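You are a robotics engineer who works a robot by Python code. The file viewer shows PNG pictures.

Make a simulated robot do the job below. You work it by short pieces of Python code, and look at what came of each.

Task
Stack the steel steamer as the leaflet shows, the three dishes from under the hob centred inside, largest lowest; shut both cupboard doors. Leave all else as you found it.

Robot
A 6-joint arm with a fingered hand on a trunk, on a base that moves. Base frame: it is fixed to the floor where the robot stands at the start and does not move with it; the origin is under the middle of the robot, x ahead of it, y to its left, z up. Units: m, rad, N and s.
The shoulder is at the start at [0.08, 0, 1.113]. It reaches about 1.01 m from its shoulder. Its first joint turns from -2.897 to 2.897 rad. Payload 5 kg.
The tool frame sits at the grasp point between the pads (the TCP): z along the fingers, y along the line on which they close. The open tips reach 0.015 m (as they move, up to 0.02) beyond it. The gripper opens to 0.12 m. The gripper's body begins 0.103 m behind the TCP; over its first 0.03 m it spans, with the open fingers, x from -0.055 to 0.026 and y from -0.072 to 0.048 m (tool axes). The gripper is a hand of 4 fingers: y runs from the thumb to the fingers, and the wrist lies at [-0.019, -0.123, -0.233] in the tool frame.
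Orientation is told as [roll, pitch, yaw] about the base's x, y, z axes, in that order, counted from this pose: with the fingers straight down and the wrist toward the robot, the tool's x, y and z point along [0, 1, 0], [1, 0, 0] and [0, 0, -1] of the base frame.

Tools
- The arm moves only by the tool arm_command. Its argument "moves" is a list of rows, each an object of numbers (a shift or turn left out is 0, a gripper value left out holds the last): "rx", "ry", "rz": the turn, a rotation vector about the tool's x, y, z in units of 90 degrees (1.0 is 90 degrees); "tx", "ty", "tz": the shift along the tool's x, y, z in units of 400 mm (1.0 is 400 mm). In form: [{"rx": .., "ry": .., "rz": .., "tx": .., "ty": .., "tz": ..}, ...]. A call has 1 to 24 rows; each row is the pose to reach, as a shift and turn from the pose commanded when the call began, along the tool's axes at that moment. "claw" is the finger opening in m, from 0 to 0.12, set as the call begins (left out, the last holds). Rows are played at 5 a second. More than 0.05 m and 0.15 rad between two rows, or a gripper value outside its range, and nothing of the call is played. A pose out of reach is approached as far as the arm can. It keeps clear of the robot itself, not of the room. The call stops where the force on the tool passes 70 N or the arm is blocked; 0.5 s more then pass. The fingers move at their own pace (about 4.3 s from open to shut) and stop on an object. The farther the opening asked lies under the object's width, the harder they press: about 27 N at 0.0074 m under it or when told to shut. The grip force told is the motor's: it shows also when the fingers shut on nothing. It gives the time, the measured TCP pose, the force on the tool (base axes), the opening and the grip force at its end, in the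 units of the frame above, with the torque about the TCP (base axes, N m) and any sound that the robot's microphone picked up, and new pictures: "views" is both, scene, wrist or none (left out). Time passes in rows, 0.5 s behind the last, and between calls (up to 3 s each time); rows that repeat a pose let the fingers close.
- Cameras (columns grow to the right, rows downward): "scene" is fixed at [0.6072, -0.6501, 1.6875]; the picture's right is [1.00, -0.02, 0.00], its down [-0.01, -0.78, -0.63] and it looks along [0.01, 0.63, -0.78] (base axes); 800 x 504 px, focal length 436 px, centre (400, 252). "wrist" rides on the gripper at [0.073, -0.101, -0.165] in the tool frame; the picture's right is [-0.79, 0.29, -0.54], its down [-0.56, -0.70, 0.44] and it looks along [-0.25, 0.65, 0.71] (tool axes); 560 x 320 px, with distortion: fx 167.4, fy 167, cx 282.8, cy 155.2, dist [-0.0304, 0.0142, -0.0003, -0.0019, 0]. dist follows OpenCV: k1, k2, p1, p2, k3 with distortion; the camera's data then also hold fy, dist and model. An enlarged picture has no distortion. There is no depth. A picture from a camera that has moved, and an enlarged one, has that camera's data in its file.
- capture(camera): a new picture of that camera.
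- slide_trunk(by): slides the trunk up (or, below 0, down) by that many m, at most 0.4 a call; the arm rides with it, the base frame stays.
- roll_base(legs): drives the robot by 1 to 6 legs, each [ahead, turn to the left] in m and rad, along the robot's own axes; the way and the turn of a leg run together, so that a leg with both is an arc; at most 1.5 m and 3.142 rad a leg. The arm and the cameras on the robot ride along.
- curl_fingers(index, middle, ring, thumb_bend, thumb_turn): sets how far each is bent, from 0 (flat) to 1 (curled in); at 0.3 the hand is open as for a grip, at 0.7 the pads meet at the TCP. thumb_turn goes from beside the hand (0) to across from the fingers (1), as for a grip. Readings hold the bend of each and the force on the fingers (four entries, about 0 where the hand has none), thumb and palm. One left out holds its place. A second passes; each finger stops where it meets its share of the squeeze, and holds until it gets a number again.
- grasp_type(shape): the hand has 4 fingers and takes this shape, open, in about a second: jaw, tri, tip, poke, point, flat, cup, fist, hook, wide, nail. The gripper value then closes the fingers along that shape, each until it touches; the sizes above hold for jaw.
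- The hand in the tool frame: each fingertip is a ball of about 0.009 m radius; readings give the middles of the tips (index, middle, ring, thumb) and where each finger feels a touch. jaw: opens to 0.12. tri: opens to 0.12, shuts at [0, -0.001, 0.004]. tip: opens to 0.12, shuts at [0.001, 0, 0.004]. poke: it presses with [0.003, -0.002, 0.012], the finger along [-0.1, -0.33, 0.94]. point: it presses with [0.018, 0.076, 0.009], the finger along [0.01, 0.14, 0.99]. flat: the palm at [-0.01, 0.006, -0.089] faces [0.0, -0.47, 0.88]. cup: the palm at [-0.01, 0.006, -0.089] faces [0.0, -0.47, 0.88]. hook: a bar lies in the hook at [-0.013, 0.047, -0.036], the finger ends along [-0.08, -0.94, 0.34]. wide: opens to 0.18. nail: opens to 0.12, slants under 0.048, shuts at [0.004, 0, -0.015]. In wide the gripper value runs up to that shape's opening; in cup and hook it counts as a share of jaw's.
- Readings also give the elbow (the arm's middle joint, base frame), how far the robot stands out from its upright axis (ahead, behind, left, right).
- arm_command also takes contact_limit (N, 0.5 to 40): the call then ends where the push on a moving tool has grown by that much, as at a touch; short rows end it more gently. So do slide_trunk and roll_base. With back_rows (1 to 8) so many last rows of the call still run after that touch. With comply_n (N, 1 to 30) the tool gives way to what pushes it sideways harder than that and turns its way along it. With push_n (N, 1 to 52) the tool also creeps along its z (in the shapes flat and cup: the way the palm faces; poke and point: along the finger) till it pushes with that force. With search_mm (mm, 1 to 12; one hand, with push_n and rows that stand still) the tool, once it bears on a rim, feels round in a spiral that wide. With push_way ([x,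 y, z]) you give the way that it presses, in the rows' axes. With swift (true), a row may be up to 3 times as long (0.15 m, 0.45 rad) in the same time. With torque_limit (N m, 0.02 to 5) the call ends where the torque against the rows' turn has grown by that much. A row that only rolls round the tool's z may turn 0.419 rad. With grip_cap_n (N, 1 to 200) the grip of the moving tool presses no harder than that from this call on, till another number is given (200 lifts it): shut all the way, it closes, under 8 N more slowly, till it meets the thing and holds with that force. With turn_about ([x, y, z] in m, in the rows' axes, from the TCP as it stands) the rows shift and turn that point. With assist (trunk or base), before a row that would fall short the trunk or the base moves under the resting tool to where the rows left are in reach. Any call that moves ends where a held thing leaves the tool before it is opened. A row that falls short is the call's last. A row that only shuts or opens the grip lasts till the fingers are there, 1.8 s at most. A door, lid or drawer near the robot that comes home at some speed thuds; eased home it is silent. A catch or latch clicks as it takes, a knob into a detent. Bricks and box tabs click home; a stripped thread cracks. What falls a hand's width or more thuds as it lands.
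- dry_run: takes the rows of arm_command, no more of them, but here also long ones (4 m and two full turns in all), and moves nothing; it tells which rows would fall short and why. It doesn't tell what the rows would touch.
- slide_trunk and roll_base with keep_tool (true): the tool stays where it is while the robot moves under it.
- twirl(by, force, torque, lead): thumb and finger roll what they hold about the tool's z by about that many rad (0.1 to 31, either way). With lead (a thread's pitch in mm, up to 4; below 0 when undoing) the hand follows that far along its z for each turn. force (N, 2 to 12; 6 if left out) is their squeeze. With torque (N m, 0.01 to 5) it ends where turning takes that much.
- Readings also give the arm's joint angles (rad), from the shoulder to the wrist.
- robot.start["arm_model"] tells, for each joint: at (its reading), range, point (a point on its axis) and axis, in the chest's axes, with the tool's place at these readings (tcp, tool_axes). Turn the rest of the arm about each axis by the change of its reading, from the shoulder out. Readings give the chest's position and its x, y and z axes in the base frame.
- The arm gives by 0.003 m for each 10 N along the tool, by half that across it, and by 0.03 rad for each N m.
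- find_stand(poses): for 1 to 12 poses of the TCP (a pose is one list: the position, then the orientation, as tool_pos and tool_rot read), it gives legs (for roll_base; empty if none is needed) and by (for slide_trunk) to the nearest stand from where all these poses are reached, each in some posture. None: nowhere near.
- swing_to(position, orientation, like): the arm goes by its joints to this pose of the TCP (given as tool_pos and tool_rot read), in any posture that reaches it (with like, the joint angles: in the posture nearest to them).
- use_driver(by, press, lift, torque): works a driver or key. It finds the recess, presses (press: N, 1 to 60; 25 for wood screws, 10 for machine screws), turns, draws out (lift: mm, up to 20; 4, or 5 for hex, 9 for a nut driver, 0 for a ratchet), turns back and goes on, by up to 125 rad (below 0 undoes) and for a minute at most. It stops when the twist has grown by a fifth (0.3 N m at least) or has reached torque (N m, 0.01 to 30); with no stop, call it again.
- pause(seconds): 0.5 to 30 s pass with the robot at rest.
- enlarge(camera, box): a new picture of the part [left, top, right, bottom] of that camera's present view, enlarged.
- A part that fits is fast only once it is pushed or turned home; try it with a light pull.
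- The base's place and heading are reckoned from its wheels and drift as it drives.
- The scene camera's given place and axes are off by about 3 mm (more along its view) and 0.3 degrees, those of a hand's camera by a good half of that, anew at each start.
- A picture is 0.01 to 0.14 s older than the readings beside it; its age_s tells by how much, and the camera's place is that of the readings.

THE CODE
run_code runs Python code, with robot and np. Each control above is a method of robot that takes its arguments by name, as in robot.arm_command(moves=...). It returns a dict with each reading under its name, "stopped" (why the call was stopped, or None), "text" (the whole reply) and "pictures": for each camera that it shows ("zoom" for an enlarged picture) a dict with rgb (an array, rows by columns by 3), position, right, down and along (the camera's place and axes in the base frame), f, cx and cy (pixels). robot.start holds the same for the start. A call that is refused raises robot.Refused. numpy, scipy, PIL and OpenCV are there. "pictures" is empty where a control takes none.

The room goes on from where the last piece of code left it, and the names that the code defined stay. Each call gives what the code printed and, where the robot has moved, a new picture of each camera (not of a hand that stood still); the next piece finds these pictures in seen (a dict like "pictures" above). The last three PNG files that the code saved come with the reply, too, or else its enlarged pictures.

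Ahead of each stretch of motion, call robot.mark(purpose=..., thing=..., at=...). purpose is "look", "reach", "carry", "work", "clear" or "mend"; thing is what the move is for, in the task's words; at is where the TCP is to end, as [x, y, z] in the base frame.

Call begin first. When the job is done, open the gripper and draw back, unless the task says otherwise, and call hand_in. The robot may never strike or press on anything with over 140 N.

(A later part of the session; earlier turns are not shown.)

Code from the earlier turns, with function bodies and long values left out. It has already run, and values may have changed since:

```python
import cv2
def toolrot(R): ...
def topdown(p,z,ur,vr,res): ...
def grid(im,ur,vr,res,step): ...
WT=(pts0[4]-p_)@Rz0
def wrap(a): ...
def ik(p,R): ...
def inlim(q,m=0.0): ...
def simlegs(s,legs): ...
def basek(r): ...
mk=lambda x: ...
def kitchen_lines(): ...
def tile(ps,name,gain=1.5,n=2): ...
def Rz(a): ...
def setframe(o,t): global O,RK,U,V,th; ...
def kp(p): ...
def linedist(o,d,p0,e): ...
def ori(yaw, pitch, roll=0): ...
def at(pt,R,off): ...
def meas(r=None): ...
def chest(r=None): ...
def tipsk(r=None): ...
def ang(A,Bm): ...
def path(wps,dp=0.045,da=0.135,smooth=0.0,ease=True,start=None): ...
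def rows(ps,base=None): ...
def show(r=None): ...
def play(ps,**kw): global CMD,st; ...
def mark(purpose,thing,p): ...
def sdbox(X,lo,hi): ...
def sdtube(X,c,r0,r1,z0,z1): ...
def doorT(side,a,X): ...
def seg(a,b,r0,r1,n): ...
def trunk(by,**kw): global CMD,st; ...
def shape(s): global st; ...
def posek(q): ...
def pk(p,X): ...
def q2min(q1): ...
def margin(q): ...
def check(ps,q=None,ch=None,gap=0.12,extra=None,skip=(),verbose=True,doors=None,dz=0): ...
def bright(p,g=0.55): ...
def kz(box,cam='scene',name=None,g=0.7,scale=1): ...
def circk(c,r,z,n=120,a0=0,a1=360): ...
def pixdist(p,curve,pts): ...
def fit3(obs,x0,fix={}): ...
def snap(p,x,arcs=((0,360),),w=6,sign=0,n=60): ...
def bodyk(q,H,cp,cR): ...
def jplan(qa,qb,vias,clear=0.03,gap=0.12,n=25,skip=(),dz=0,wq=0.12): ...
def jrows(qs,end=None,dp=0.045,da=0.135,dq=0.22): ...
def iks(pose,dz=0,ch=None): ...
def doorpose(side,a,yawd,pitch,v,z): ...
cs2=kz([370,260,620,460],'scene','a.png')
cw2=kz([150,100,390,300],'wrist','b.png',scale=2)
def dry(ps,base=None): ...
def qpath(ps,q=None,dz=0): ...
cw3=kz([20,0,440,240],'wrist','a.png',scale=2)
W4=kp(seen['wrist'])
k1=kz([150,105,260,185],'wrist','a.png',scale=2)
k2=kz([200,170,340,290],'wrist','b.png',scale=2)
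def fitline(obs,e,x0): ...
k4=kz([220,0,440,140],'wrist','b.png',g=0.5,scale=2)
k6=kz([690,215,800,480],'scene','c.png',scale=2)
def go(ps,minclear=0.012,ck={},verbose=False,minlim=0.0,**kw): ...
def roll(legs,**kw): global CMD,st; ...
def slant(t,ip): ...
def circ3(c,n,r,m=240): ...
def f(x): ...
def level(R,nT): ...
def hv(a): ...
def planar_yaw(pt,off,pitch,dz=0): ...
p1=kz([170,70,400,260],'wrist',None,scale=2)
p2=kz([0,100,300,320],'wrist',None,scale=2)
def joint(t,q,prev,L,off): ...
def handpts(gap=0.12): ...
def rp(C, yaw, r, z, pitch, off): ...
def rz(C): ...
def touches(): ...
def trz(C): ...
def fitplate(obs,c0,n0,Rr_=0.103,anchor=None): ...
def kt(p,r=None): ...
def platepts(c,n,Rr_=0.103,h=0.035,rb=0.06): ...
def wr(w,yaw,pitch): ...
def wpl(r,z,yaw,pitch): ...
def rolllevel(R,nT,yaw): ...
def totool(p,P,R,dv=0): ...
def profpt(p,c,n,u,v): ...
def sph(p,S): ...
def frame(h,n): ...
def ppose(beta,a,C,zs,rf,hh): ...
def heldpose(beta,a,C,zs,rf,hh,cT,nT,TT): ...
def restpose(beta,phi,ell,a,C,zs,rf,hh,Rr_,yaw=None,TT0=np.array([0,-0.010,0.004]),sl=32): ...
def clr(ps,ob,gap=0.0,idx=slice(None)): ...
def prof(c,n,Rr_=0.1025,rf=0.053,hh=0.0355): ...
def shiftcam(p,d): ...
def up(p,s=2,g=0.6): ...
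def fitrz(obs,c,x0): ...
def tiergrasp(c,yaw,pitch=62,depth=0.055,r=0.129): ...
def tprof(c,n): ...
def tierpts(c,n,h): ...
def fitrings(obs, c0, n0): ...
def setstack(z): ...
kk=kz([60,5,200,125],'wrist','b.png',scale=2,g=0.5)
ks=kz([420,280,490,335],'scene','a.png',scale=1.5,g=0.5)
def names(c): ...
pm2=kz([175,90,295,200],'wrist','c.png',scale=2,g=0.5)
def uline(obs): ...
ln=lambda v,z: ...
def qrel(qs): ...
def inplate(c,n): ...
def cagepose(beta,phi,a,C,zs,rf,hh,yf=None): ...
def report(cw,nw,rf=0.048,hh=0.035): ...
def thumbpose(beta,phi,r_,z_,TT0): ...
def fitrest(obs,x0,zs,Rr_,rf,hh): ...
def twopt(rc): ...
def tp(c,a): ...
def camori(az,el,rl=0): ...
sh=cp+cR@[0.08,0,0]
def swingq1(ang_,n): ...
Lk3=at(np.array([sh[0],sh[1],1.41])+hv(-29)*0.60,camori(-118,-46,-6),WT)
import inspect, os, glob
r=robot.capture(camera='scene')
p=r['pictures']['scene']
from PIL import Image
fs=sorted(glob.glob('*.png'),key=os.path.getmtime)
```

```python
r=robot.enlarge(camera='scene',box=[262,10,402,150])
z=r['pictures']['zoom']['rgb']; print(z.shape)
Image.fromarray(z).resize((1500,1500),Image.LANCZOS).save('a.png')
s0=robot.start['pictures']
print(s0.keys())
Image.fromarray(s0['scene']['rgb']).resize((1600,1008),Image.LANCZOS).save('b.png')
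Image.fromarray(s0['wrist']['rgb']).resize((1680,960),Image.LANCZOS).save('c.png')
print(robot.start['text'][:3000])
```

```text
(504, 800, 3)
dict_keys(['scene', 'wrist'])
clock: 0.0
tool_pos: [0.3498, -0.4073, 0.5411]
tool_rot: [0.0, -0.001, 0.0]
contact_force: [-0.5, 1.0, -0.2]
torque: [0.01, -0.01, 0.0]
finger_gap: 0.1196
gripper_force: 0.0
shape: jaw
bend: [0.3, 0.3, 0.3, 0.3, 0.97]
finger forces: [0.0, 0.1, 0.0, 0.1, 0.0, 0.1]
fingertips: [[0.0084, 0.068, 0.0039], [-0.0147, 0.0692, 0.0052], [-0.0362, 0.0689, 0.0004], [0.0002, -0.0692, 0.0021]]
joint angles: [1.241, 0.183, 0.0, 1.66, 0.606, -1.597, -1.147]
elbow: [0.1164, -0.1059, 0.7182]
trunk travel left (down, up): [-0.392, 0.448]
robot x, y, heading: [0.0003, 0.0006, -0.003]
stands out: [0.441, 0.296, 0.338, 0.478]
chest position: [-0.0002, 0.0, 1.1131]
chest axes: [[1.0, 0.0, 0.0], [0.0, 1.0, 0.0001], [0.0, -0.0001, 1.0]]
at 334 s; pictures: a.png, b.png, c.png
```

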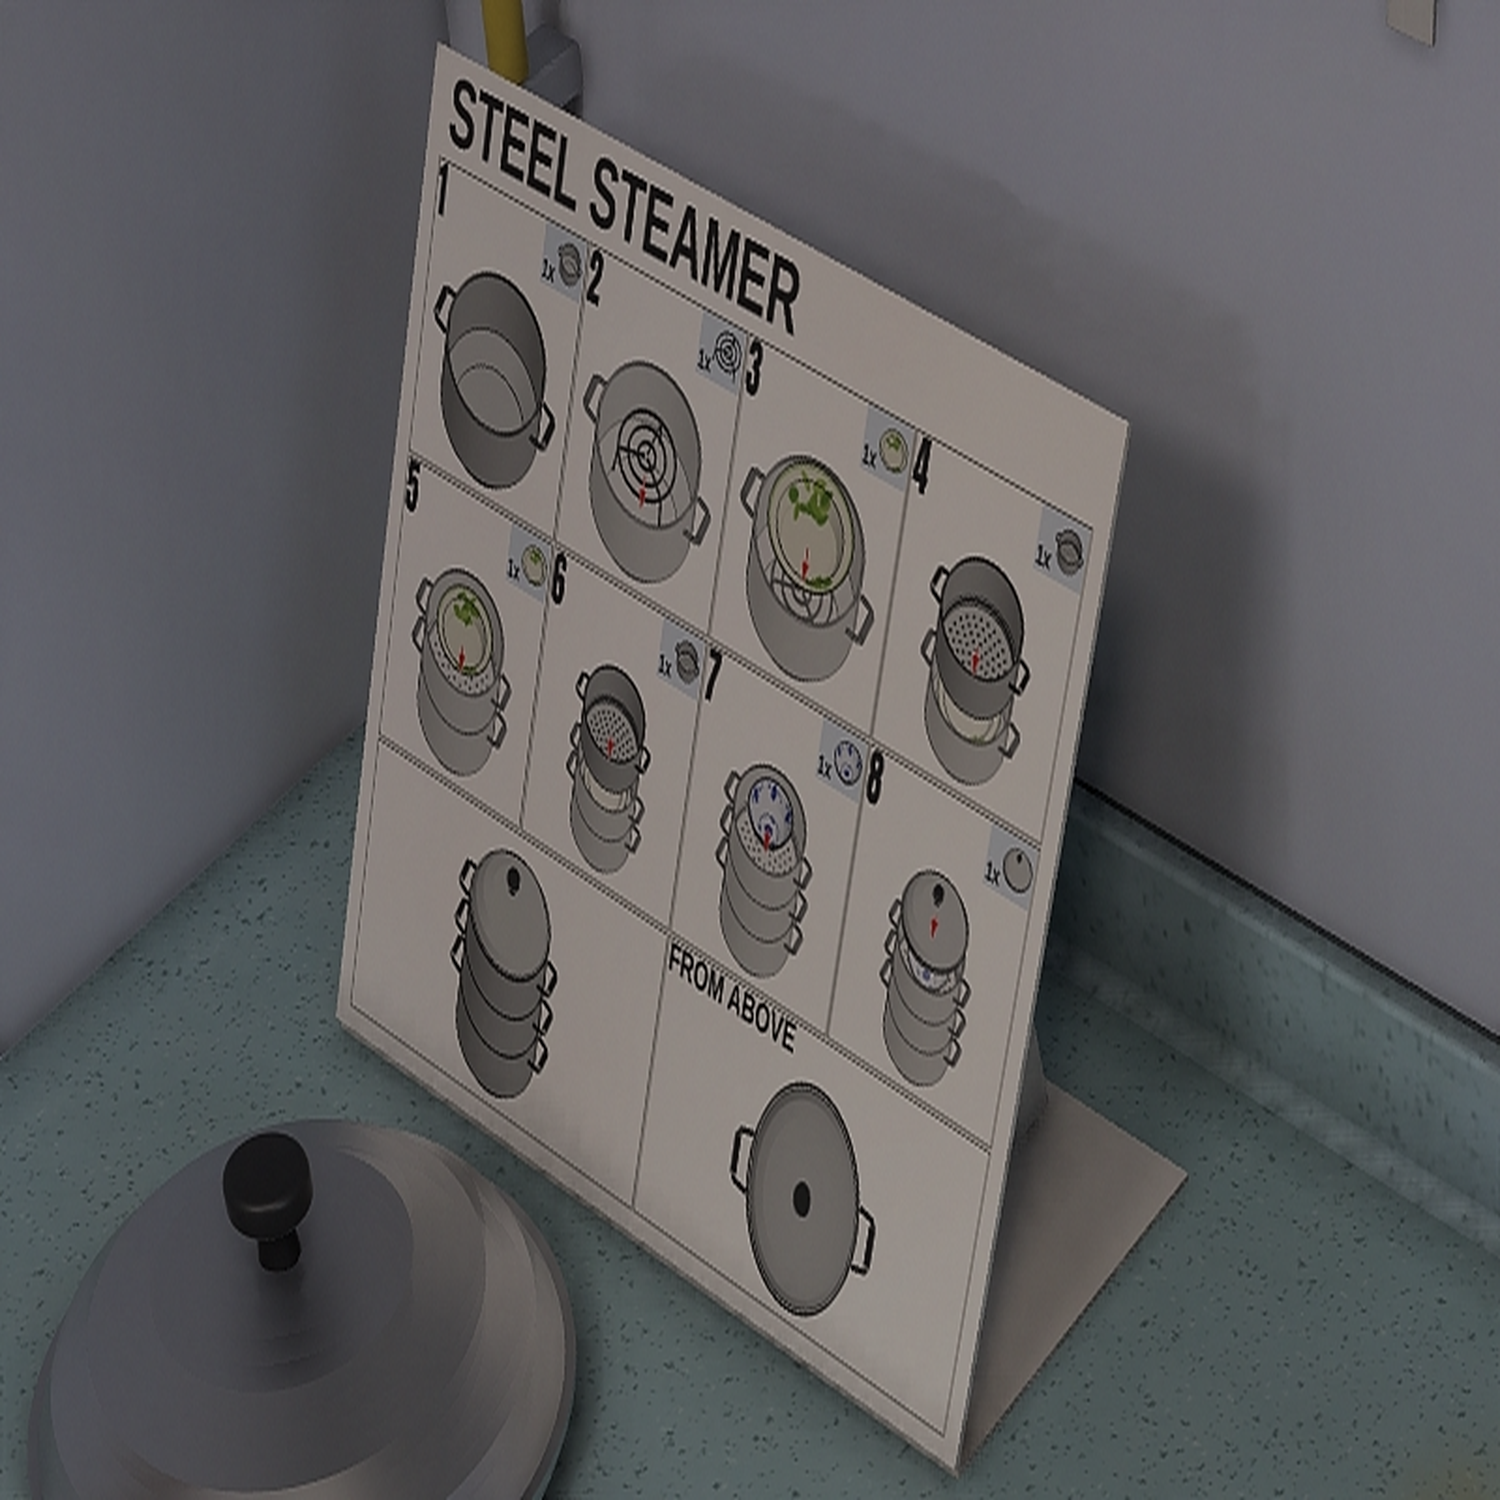

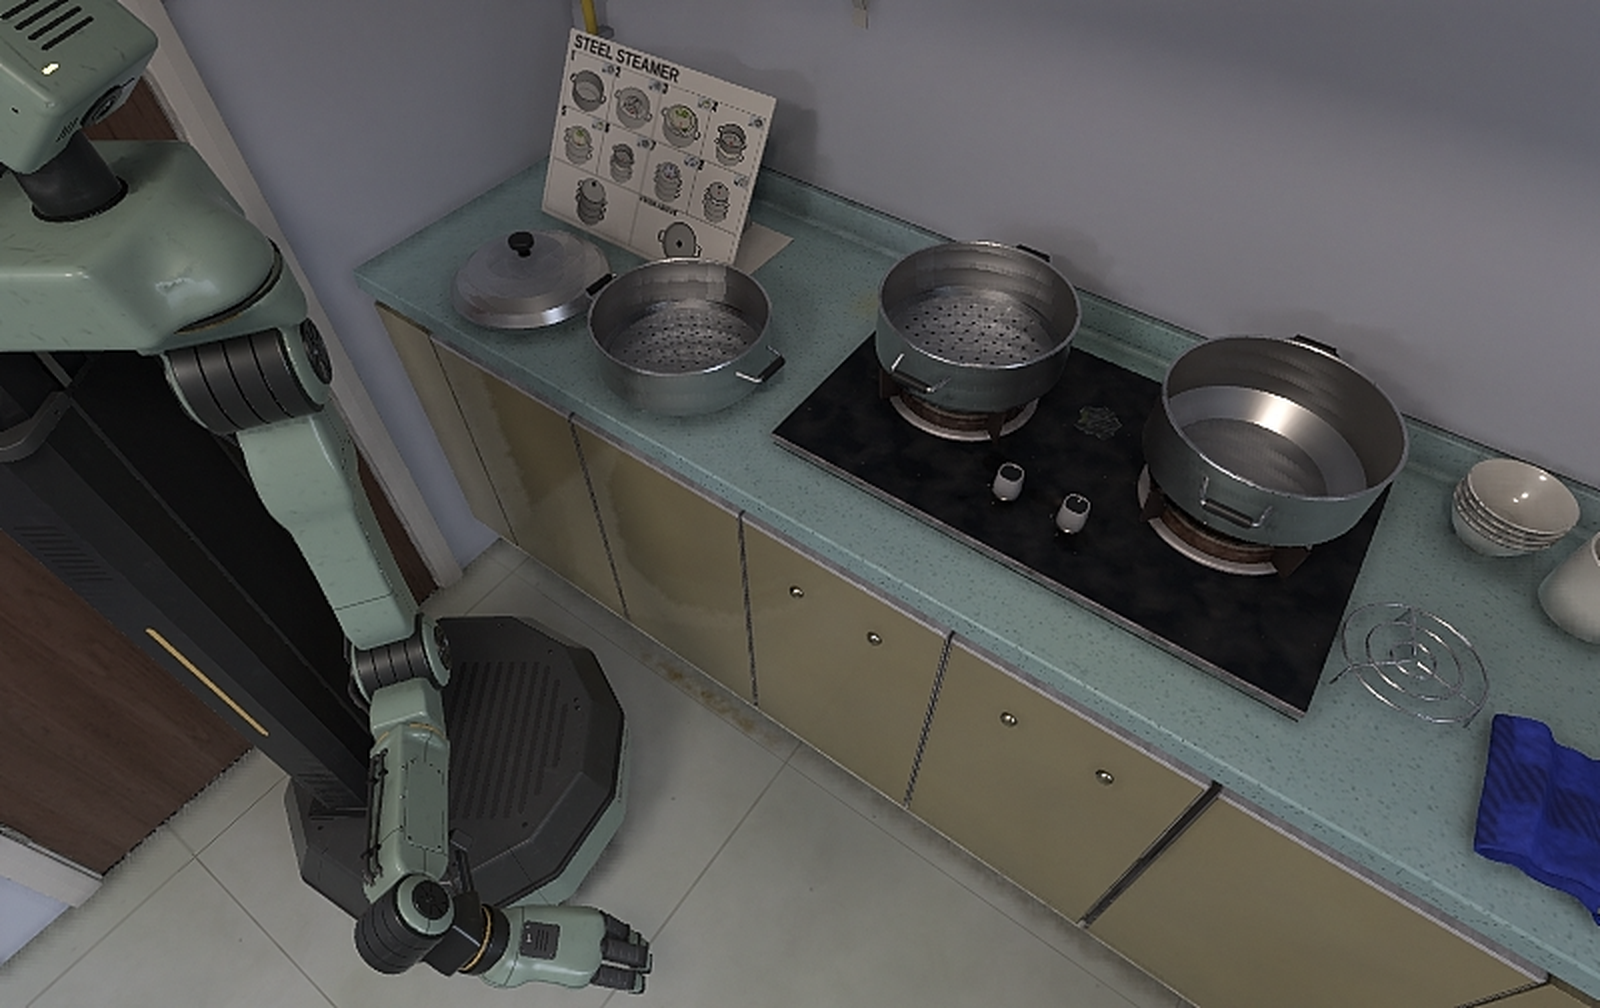

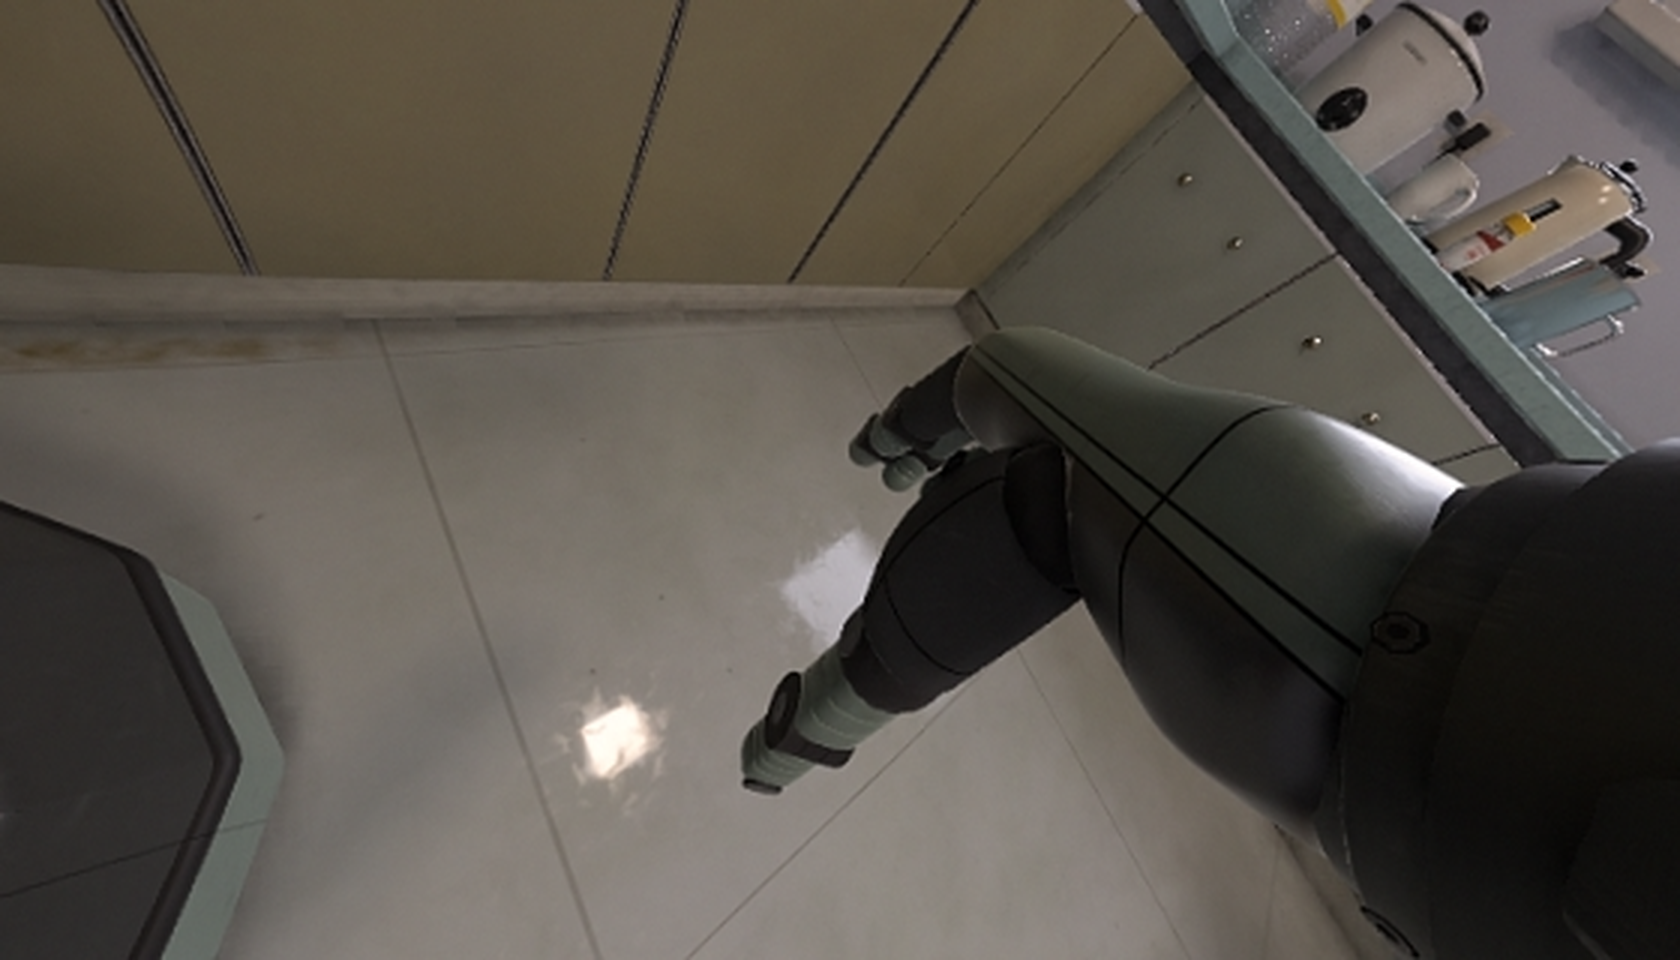

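```python
def ispic(x): return isinstance(x,dict) and 'rgb' in x and 'position' in x
allp=[]
for k,v in list(globals().items()):
    if ispic(v): allp.append((k,v))
    elif isinstance(v,(list,tuple)) and len(v) and all(ispic(x) for x in v):
        for i,x in enumerate(v): allp.append((f'{k}[{i}]',x))
    elif isinstance(v,dict) and len(v) and all(ispic(x) for x in v.values()):
        for i,x in v.items(): allp.append((f'{k}[{i}]',x))
for k,v in allp:
    print(k,v['rgb'].shape,np.round(v['position'],2),np.round(v['along'],2),round(v['f']))
```

```text
seen[scene] (504, 800, 3) [ 0.61 -0.65  1.69] [ 0.01  0.63 -0.78] 436
seen[wrist] (320, 560, 3) [ 0.76 -1.16  1.4 ] [-0.64 -0.29 -0.72] 167
p (504, 800, 3) [ 0.61 -0.65  1.69] [ 0.01  0.63 -0.78] 436
a (318, 560, 3) [ 0.25 -0.34  0.7 ] [ 0.65 -0.25 -0.71] 2093
b2 (504, 800, 3) [ 0.61 -0.65  1.69] [ 0.01  0.63 -0.78] 998
S0 (504, 800, 3) [ 0.61 -0.65  1.69] [ 0.01  0.63 -0.78] 436
W0 (320, 560, 3) [ 0.25 -0.34  0.7 ] [ 0.65 -0.25 -0.71] 167
wz (318, 560, 3) [ 0.   -0.22  0.64] [0.26 0.91 0.32] 810
zA (504, 800, 3) [ 0.61 -0.65  1.69] [ 0.01  0.63 -0.78] 5489
zB (504, 800, 3) [ 0.61 -0.65  1.69] [ 0.01  0.63 -0.78] 5489
zC (504, 800, 3) [ 0.61 -0.65  1.69] [ 0.01  0.63 -0.78] 5489
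wA (318, 560, 3) [ 0.25 -0.34  0.7 ] [ 0.65 -0.25 -0.71] 1291
wB (318, 560, 3) [ 0.25 -0.34  0.7 ] [ 0.65 -0.25 -0.71] 1299
wC (318, 560, 3) [ 0.25 -0.34  0.7 ] [ 0.65 -0.25 -0.71] 1310
zD (504, 800, 3) [ 0.61 -0.65  1.69] [ 0.01  0.63 -0.78] 4391
zE (504, 800, 3) [ 0.61 -0.65  1.69] [ 0.01  0.63 -0.78] 3992
zF (504, 800, 3) [ 0.61 -0.65  1.69] [ 0.01  0.63 -0.78] 4879
zT1 (504, 800, 3) [ 0.61 -0.65  1.69] [ 0.01  0.63 -0.78] 1830
zT2 (504, 800, 3) [ 0.61 -0.65  1.69] [ 0.01  0.63 -0.78] 1689
zP (504, 800, 3) [ 0.61 -0.65  1.69] [ 0.01  0.63 -0.78] 1464
zR (504, 800, 3) [ 0.61 -0.65  1.69] [ 0.01  0.63 -0.78] 2311
zb (504, 800, 3) [ 0.61 -0.65  1.69] [ 0.01  0.63 -0.78] 1050
zh (504, 800, 3) [ 0.61 -0.65  1.69] [ 0.01  0.63 -0.78] 3168
wh (318, 560, 3) [ 0.25 -0.34  0.7 ] [ 0.65 -0.25 -0.71] 274
s0[scene] (504, 800, 3) [ 0.61 -0.65  1.69] [ 0.01  0.63 -0.78] 436
s0[wrist] (320, 560, 3) [ 0.25 -0.34  0.7 ] [ 0.65 -0.25 -0.71] 167
W1 (320, 560, 3) [ 0.89 -0.57  0.71] [ 0.61  0.33 -0.72] 167
w4 (318, 560, 3) [ 0.89 -0.57  0.71] [ 0.61  0.33 -0.72] 1603
k1 (636, 1120, 3) [-0.09 -0.21  0.69] [ 0.22  0.85 -0.47] 1312
f1 (318, 560, 3) [ 0.07 -0.1  -0.16] [-0.25  0.65  0.71] 583
f2 (318, 560, 3) [ 0.07 -0.1  -0.16] [-0.25  0.65  0.71] 303
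zht (504, 800, 3) [-0.24  0.26 -1.15] [0.63 0.01 0.78] 3168
W2 (320, 560, 3) [ 0.09 -0.3   0.7 ] [0.26 0.97 0.  ] 167
S2 (504, 800, 3) [ 0.18 -0.57  1.69] [-0.37  0.51 -0.78] 436
hz (318, 560, 3) [ 0.1 -0.3  0.7] [0.25 0.97 0.  ] 399
pz (318, 560, 3) [ 0.1 -0.3  0.7] [0.25 0.97 0.  ] 456
hs (504, 800, 3) [ 0.18 -0.57  1.69] [-0.37  0.51 -0.78] 2744
hs2 (504, 800, 3) [ 0.18 -0.57  1.69] [-0.37  0.51 -0.78] 5489
W3 (320, 560, 3) [ 0.28 -0.49  0.77] [-0.08  0.95 -0.31] 167
cs (504, 800, 3) [ 0.18 -0.57  1.69] [-0.37  0.51 -0.78] 1689
pw (795, 1400, 3) [0.02 0.09 1.2 ] [ 0.58  0.73 -0.36] 654
kP (504, 800, 3) [ 0.18 -0.57  1.69] [-0.37  0.51 -0.78] 1464
kT2 (504, 800, 3) [ 0.18 -0.57  1.69] [-0.37  0.51 -0.78] 1689
kT1 (504, 800, 3) [ 0.18 -0.57  1.69] [-0.37  0.51 -0.78] 1830
kR (504, 800, 3) [ 0.18 -0.57  1.69] [-0.37  0.51 -0.78] 2311
cs2 (504, 800, 3) [ 0.18 -0.57  1.69] [-0.37  0.51 -0.78] 1098
cw2 (636, 1120, 3) [-0.44 -0.42  0.77] [ 0.56  0.78 -0.29] 522
cw3 (636, 1120, 3) [-0.09 -0.21  0.69] [ 0.22  0.85 -0.47] 435
W4 (320, 560, 3) [-0.09 -0.21  0.69] [ 0.22  0.85 -0.47] 167
k2 (636, 1120, 3) [-0.09 -0.21  0.69] [ 0.22  0.85 -0.47] 869
k3 (504, 800, 3) [ 0.18 -0.57  1.69] [-0.37  0.51 -0.78] 2583
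k4 (636, 1120, 3) [-0.09 -0.21  0.69] [ 0.22  0.85 -0.47] 746
k5 (504, 800, 3) [ 0.18 -0.57  1.69] [-0.37  0.51 -0.78] 1996
k6 (1008, 1600, 3) [ 0.18 -0.57  1.69] [-0.37  0.51 -0.78] 1657
W5 (320, 560, 3) [ 0.19 -0.05  1.15] [ 0.7   0.48 -0.53] 167
r1 (636, 1120, 3) [0.09 0.28 1.11] [ 0.53  0.31 -0.79] 327
r2 (504, 800, 3) [ 0.18 -0.57  1.69] [-0.37  0.51 -0.78] 1568
r3 (318, 560, 3) [ 0.19 -0.05  1.15] [ 0.7   0.48 -0.53] 416
r4 (636, 1120, 3) [ 0.19 -0.05  1.15] [ 0.7   0.48 -0.53] 696
g2 (318, 560, 3) [ 0.19 -0.05  1.15] [ 0.7   0.48 -0.53] 799
t1 (636, 1120, 3) [ 0.07 -0.1  -0.17] [-0.25  0.65  0.71] 581
t2 (636, 1120, 3) [ 0.07 -0.1  -0.16] [-0.25  0.65  0.71] 654
r1b (636, 1120, 3) [0.35 0.1  1.  ] [ 0.39  0.56 -0.73] 581
pm (636, 1120, 3) [ 0.01 -0.2   0.63] [ 0.48  0.65 -0.59] 1312
pin (636, 1120, 3) [0.09 0.28 1.11] [ 0.53  0.31 -0.79] 327
psc (504, 800, 3) [ 0.18 -0.57  1.69] [-0.37  0.51 -0.78] 1568
p1 (636, 1120, 3) [0.05 0.09 0.27] [ 0.47  0.85 -0.24] 549
p2 (636, 1120, 3) [0.05 0.09 0.27] [ 0.47  0.85 -0.24] 475
p3 (636, 1120, 3) [0.06 0.15 0.19] [ 0.47  0.87 -0.1 ] 1053
p4 (636, 1120, 3) [0.05 0.09 0.27] [ 0.47  0.85 -0.24] 1164
p5 (504, 800, 3) [ 0.18 -0.57  1.69] [-0.37  0.51 -0.78] 3136
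t4 (636, 1120, 3) [ 0.07 -0.1  -0.17] [-0.25  0.65  0.71] 1164
t3 (636, 1120, 3) [ 0.07 -0.1  -0.17] [-0.25  0.65  0.71] 1321
p6 (636, 1120, 3) [0.06 0.16 0.23] [ 0.48  0.87 -0.01] 1053
p7 (636, 1120, 3) [0.05 0.09 1.11] [ 0.5   0.87 -0.01] 1053
MOUNT (320, 560, 3) [ 0.07 -0.1  -0.16] [-0.25  0.65  0.71] 167
p8 (504, 800, 3) [ 0.18 -0.57  1.69] [-0.37  0.51 -0.78] 1291
pa (1008, 1600, 3) [ 0.18 -0.57  1.69] [-0.37  0.51 -0.78] 2399
full (504, 800, 3) [ 0.18 -0.57  1.69] [-0.37  0.51 -0.78] 436
pat (756, 1200, 3) [-0.15 -0.16 -1.  ] [ 0.51 -0.23  0.83] 2533
pwt (636, 1120, 3) [ 0.07 -0.1  -0.16] [-0.25  0.65  0.71] 751
pw2 (636, 1120, 3) [ 0.07 -0.1  -0.16] [-0.25  0.65  0.71] 805
pr (954, 1680, 3) [0.07 0.1  1.05] [ 0.48  0.88 -0.06] 896
pb (756, 1200, 3) [ 0.18 -0.57  1.69] [-0.37  0.51 -0.78] 3293
pas (1008, 1600, 3) [ 0.17 -0.58  1.69] [-0.37  0.51 -0.78] 2779
sT2 (1008, 1600, 3) [ 0.18 -0.57  1.69] [-0.37  0.51 -0.78] 3785
wT2 (636, 1120, 3) [0.17 0.26 1.15] [ 0.24  0.42 -0.88] 526
L3 (504, 800, 3) [ 0.18 -0.57  1.69] [-0.37  0.51 -0.78] 4978
L4 (504, 800, 3) [ 0.18 -0.57  1.69] [-0.37  0.51 -0.78] 4978
kk (636, 1120, 3) [ 0.01 -0.2   0.63] [ 0.48  0.65 -0.59] 871
ks (756, 1200, 3) [ 0.18 -0.57  1.69] [-0.37  0.51 -0.78] 5988
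pm2 (636, 1120, 3) [ 0.01 -0.2   0.43] [ 0.48  0.65 -0.59] 957
vL (636, 1120, 3) [ 0.03 -0.33  1.04] [-0.82  0.57  0.01] 327
sT1 (1008, 1600, 3) [ 0.18 -0.57  1.69] [-0.37  0.51 -0.78] 4527
shf (954, 1680, 3) [-0.33 -0.07  1.02] [-0.67  0.67 -0.33] 1198
shf2 (636, 1120, 3) [-0.33 -0.07  1.02] [-0.67  0.67 -0.33] 1686
wl (636, 1120, 3) [-0.33 -0.07  1.02] [-0.67  0.67 -0.33] 1496
Sk (504, 800, 3) [ 0.18 -0.57  1.69] [-0.37  0.51 -0.78] 436
v1 (954, 1680, 3) [ 0.54 -0.36  1.31] [ 0.66 -0.34 -0.67] 490
v2 (954, 1680, 3) [ 0.54 -0.36  1.31] [ 0.66 -0.34 -0.67] 1312
v3 (636, 1120, 3) [ 0.54 -0.36  1.31] [ 0.66 -0.34 -0.67] 750
lz (1008, 1600, 3) [ 0.18 -0.57  1.69] [-0.37  0.51 -0.78] 3136
lid1 (1008, 1600, 3) [ 0.18 -0.57  1.69] [-0.37  0.51 -0.78] 6755
lb (504, 800, 3) [ 0.18 -0.57  1.69] [-0.37  0.51 -0.78] 6457
lb2 (504, 800, 3) [ 0.18 -0.57  1.69] [-0.37  0.51 -0.78] 6457
lids (1008, 1600, 3) [ 0.17 -0.58  1.69] [-0.37  0.51 -0.78] 6755
v4 (954, 1680, 3) [ 0.65 -0.8   1.42] [ 0.08 -0.76 -0.64] 490
vs (636, 1120, 3) [ 0.65 -0.8   1.42] [ 0.08 -0.76 -0.64] 1105
v5 (954, 1680, 3) [ 0.61 -0.9   1.4 ] [-0.32 -0.62 -0.72] 490
v6 (954, 1680, 3) [ 0.61 -0.9   1.4 ] [-0.32 -0.62 -0.72] 1202
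at 334 s; pictures: none, as the robot has not moved
```

```python
def sheet(ps,name,w=1000,cols=2):
    ims=[cv2.resize(p['rgb'],(w,int(w*p['rgb'].shape[0]/p['rgb'].shape[1])),interpolation=cv2.INTER_CUBIC) for p in ps]
    h=max(i.shape[0] for i in ims)
    rows=(len(ims)+cols-1)//cols
    S=np.zeros((rows*h,cols*w,3),np.uint8)
    for i,im in enumerate(ims):
        S[(i//cols)*h:(i//cols)*h+im.shape[0],(i%cols)*w:(i%cols+1)*w]=im
    Image.fromarray(S).save(name)
sheet([cs2,cw2,cw3,W4],'a.png')
sheet([k1,k2,k4,k6],'b.png')
sheet([p1,p2,kk,ks],'c.png')
```

```text
at 334 s; pictures: a.png, b.png, c.png
```

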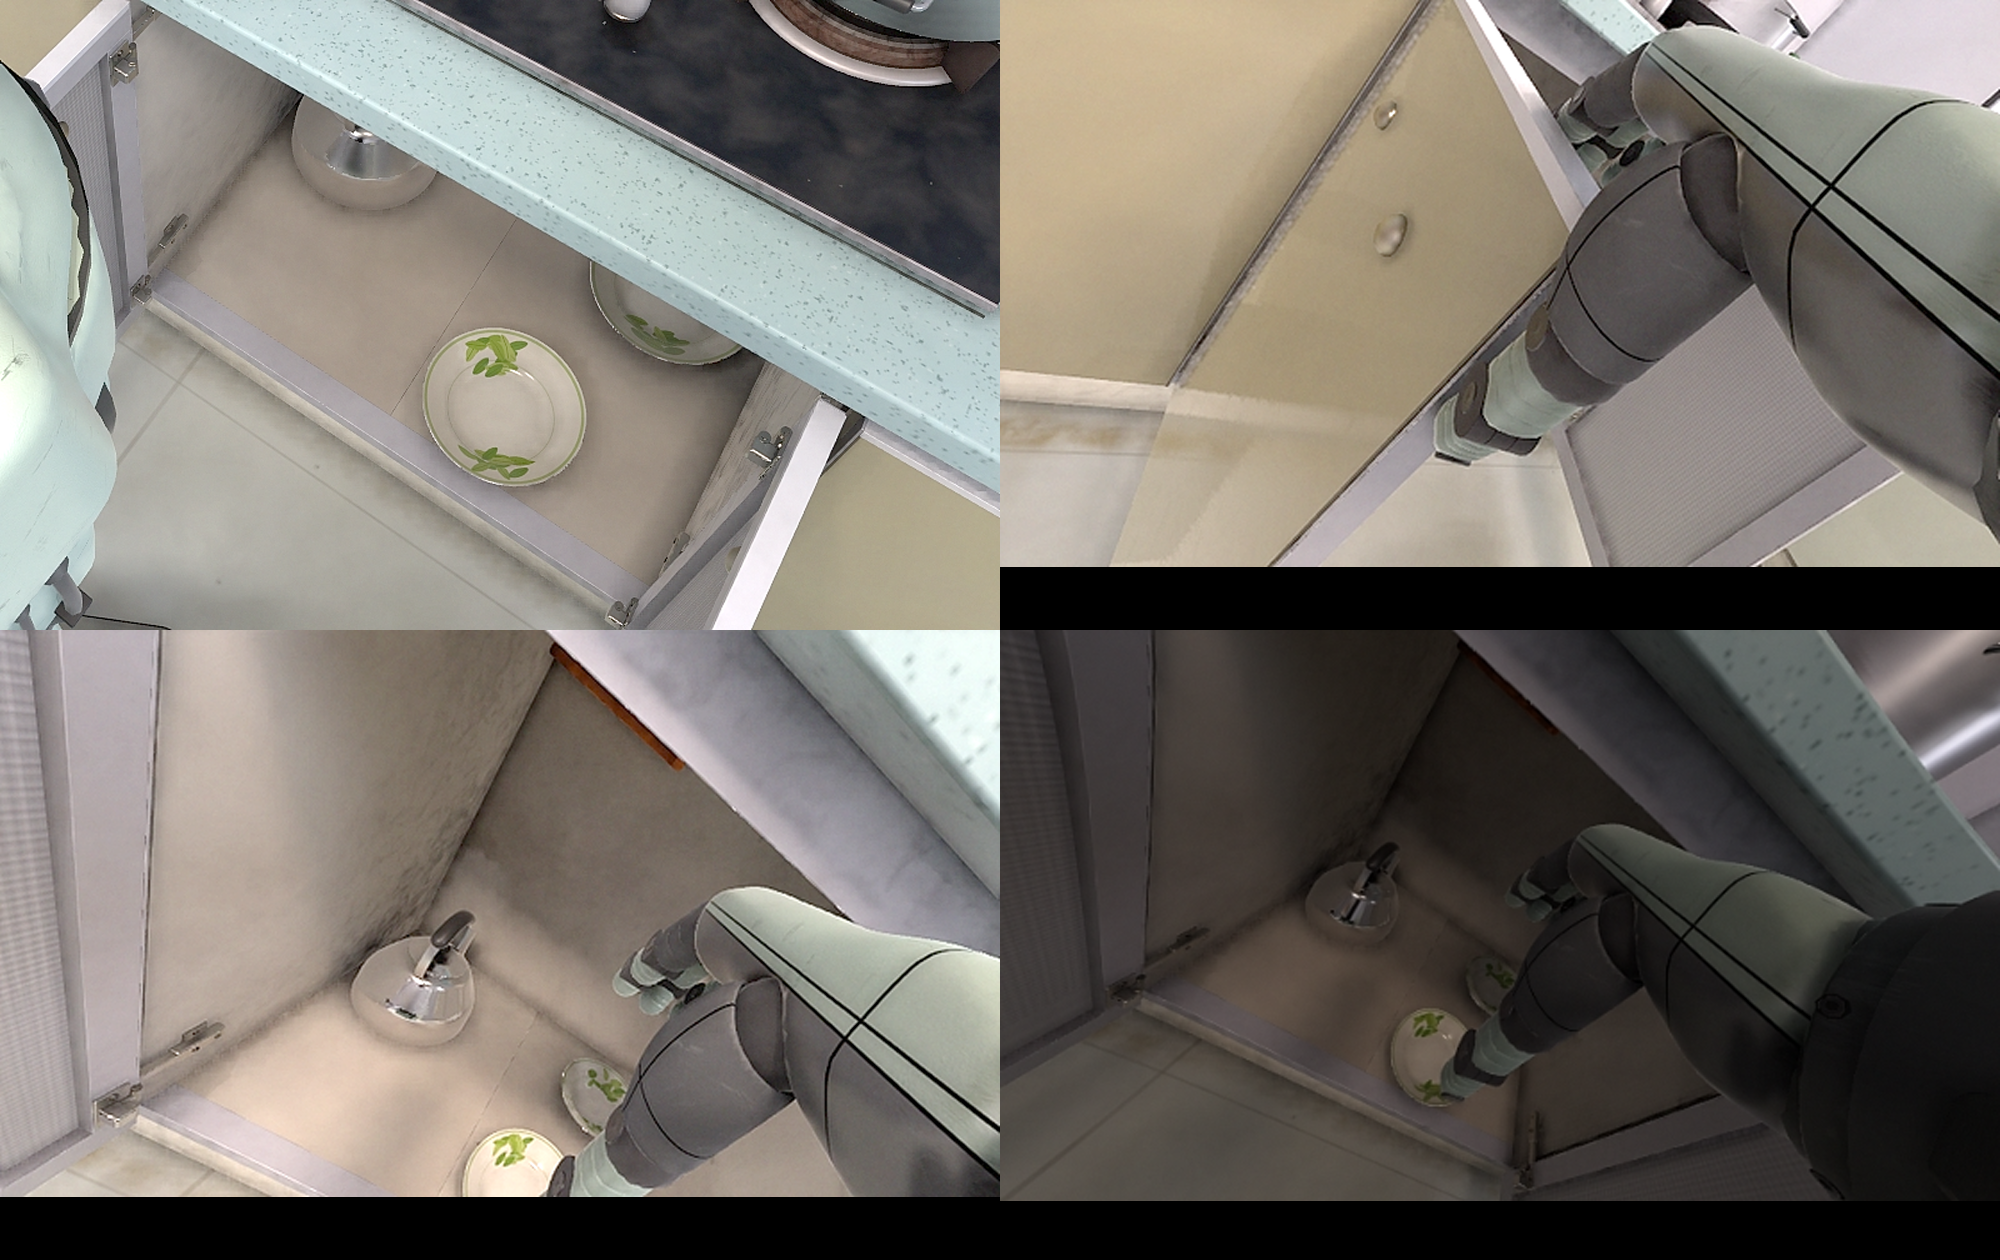

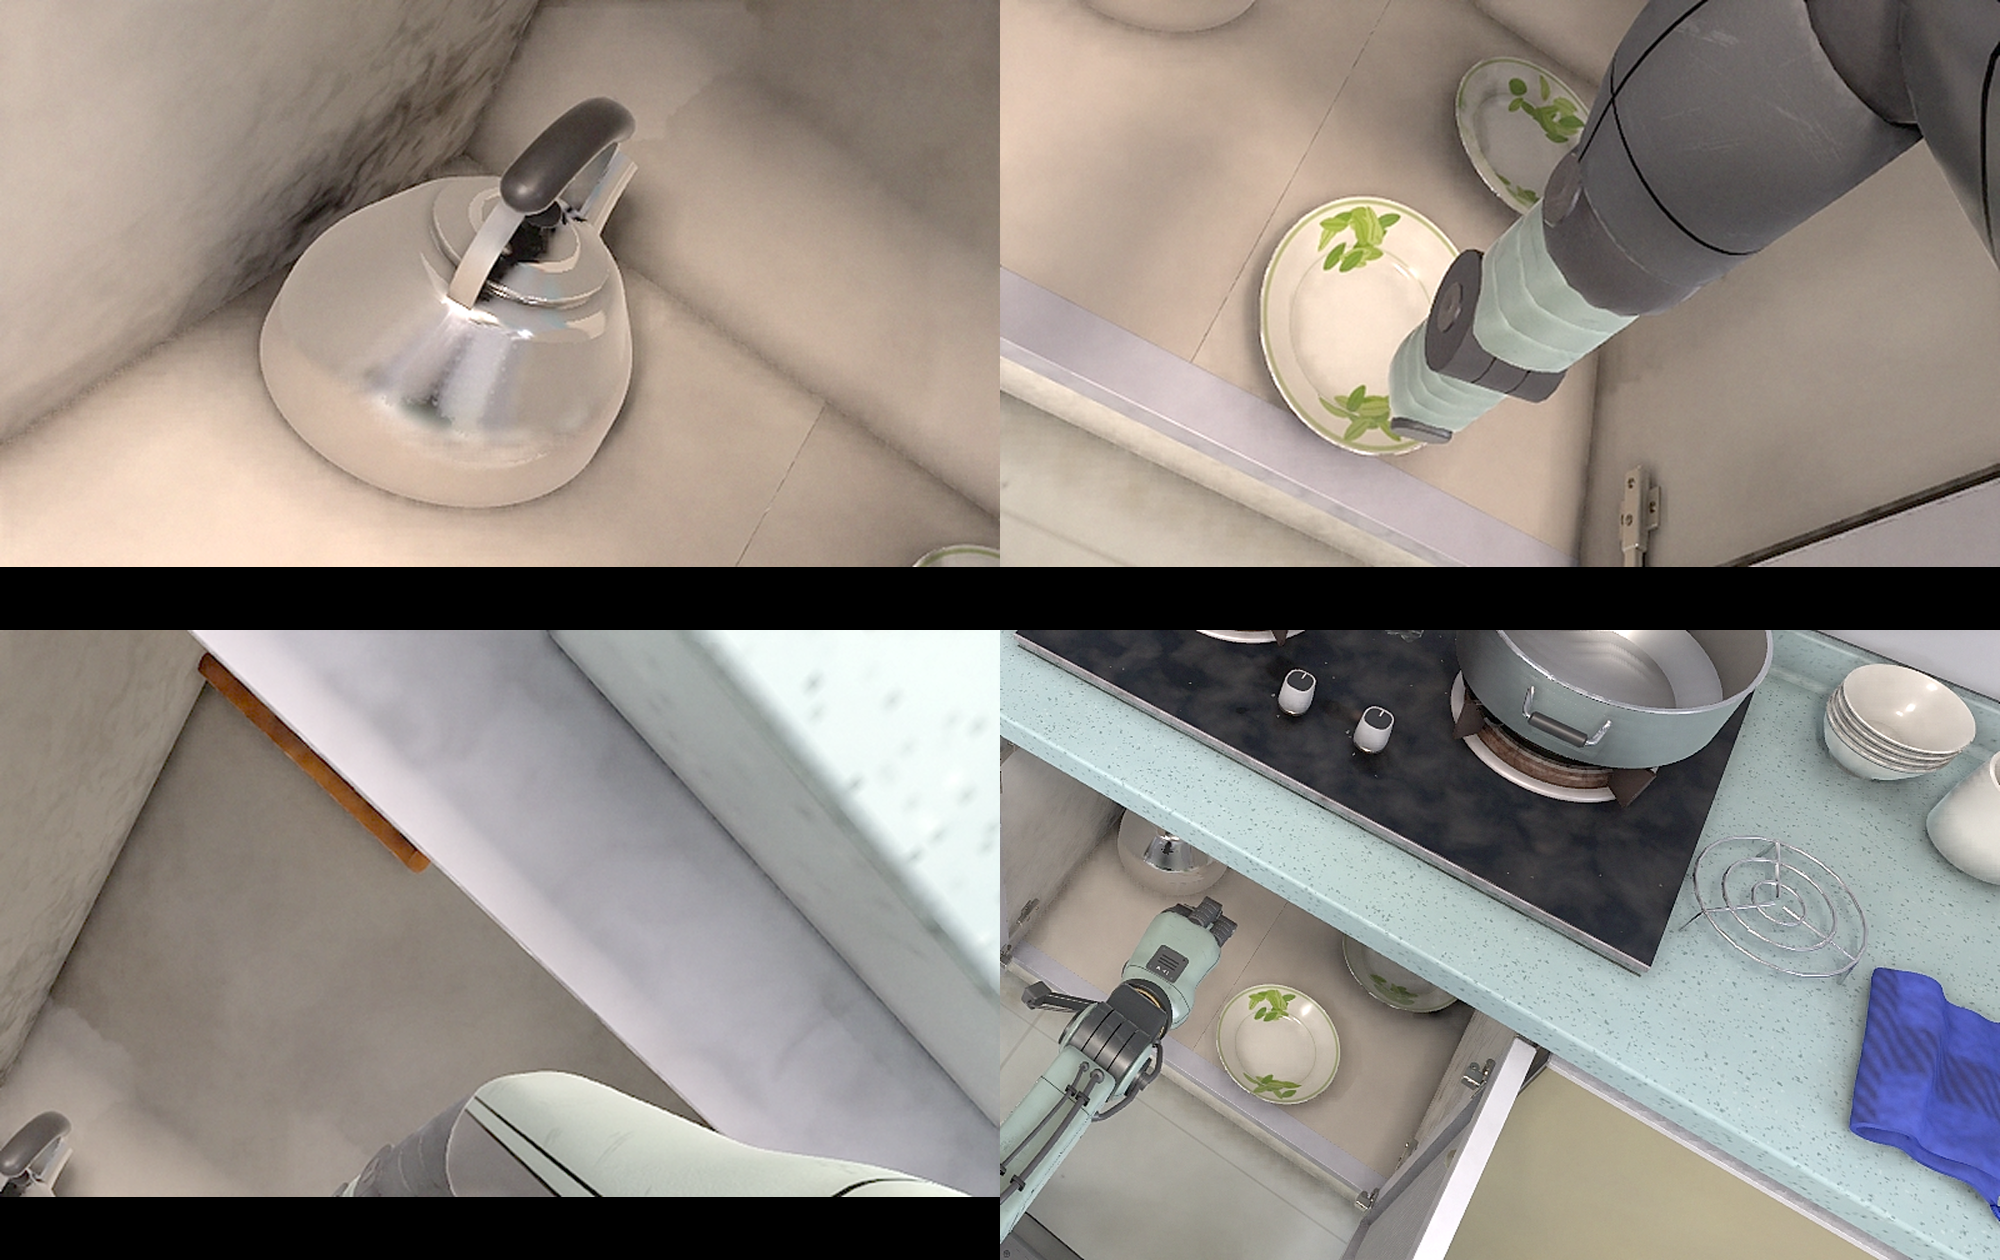

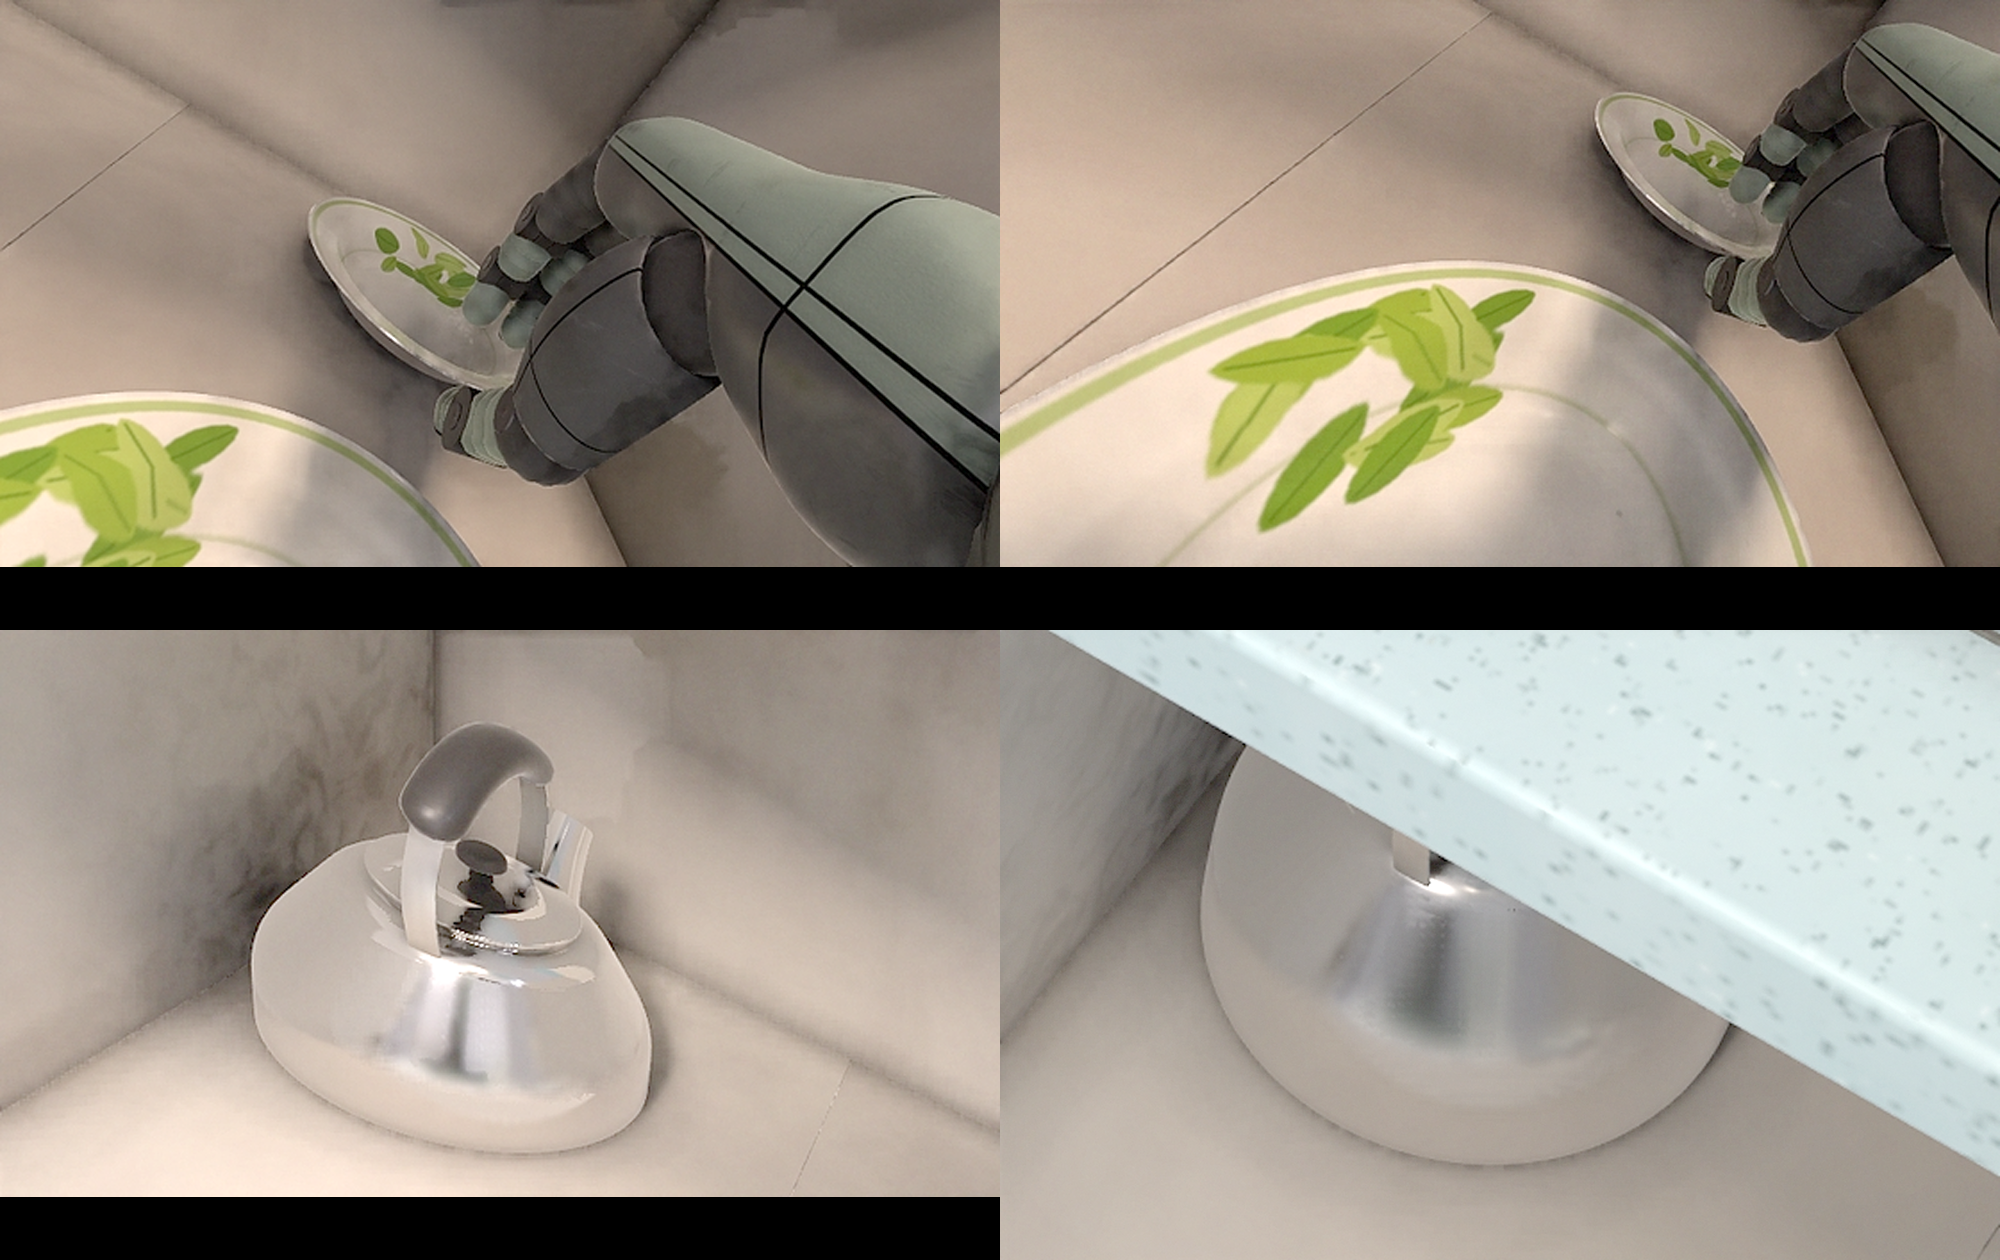

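```python
Image.fromarray(pm2['rgb']).save('a.png')
Image.fromarray(kk['rgb']).save('b.png')
Image.fromarray(k1['rgb']).save('c.png')
```

```text
at 334 s; pictures: a.png, b.png, c.png
```

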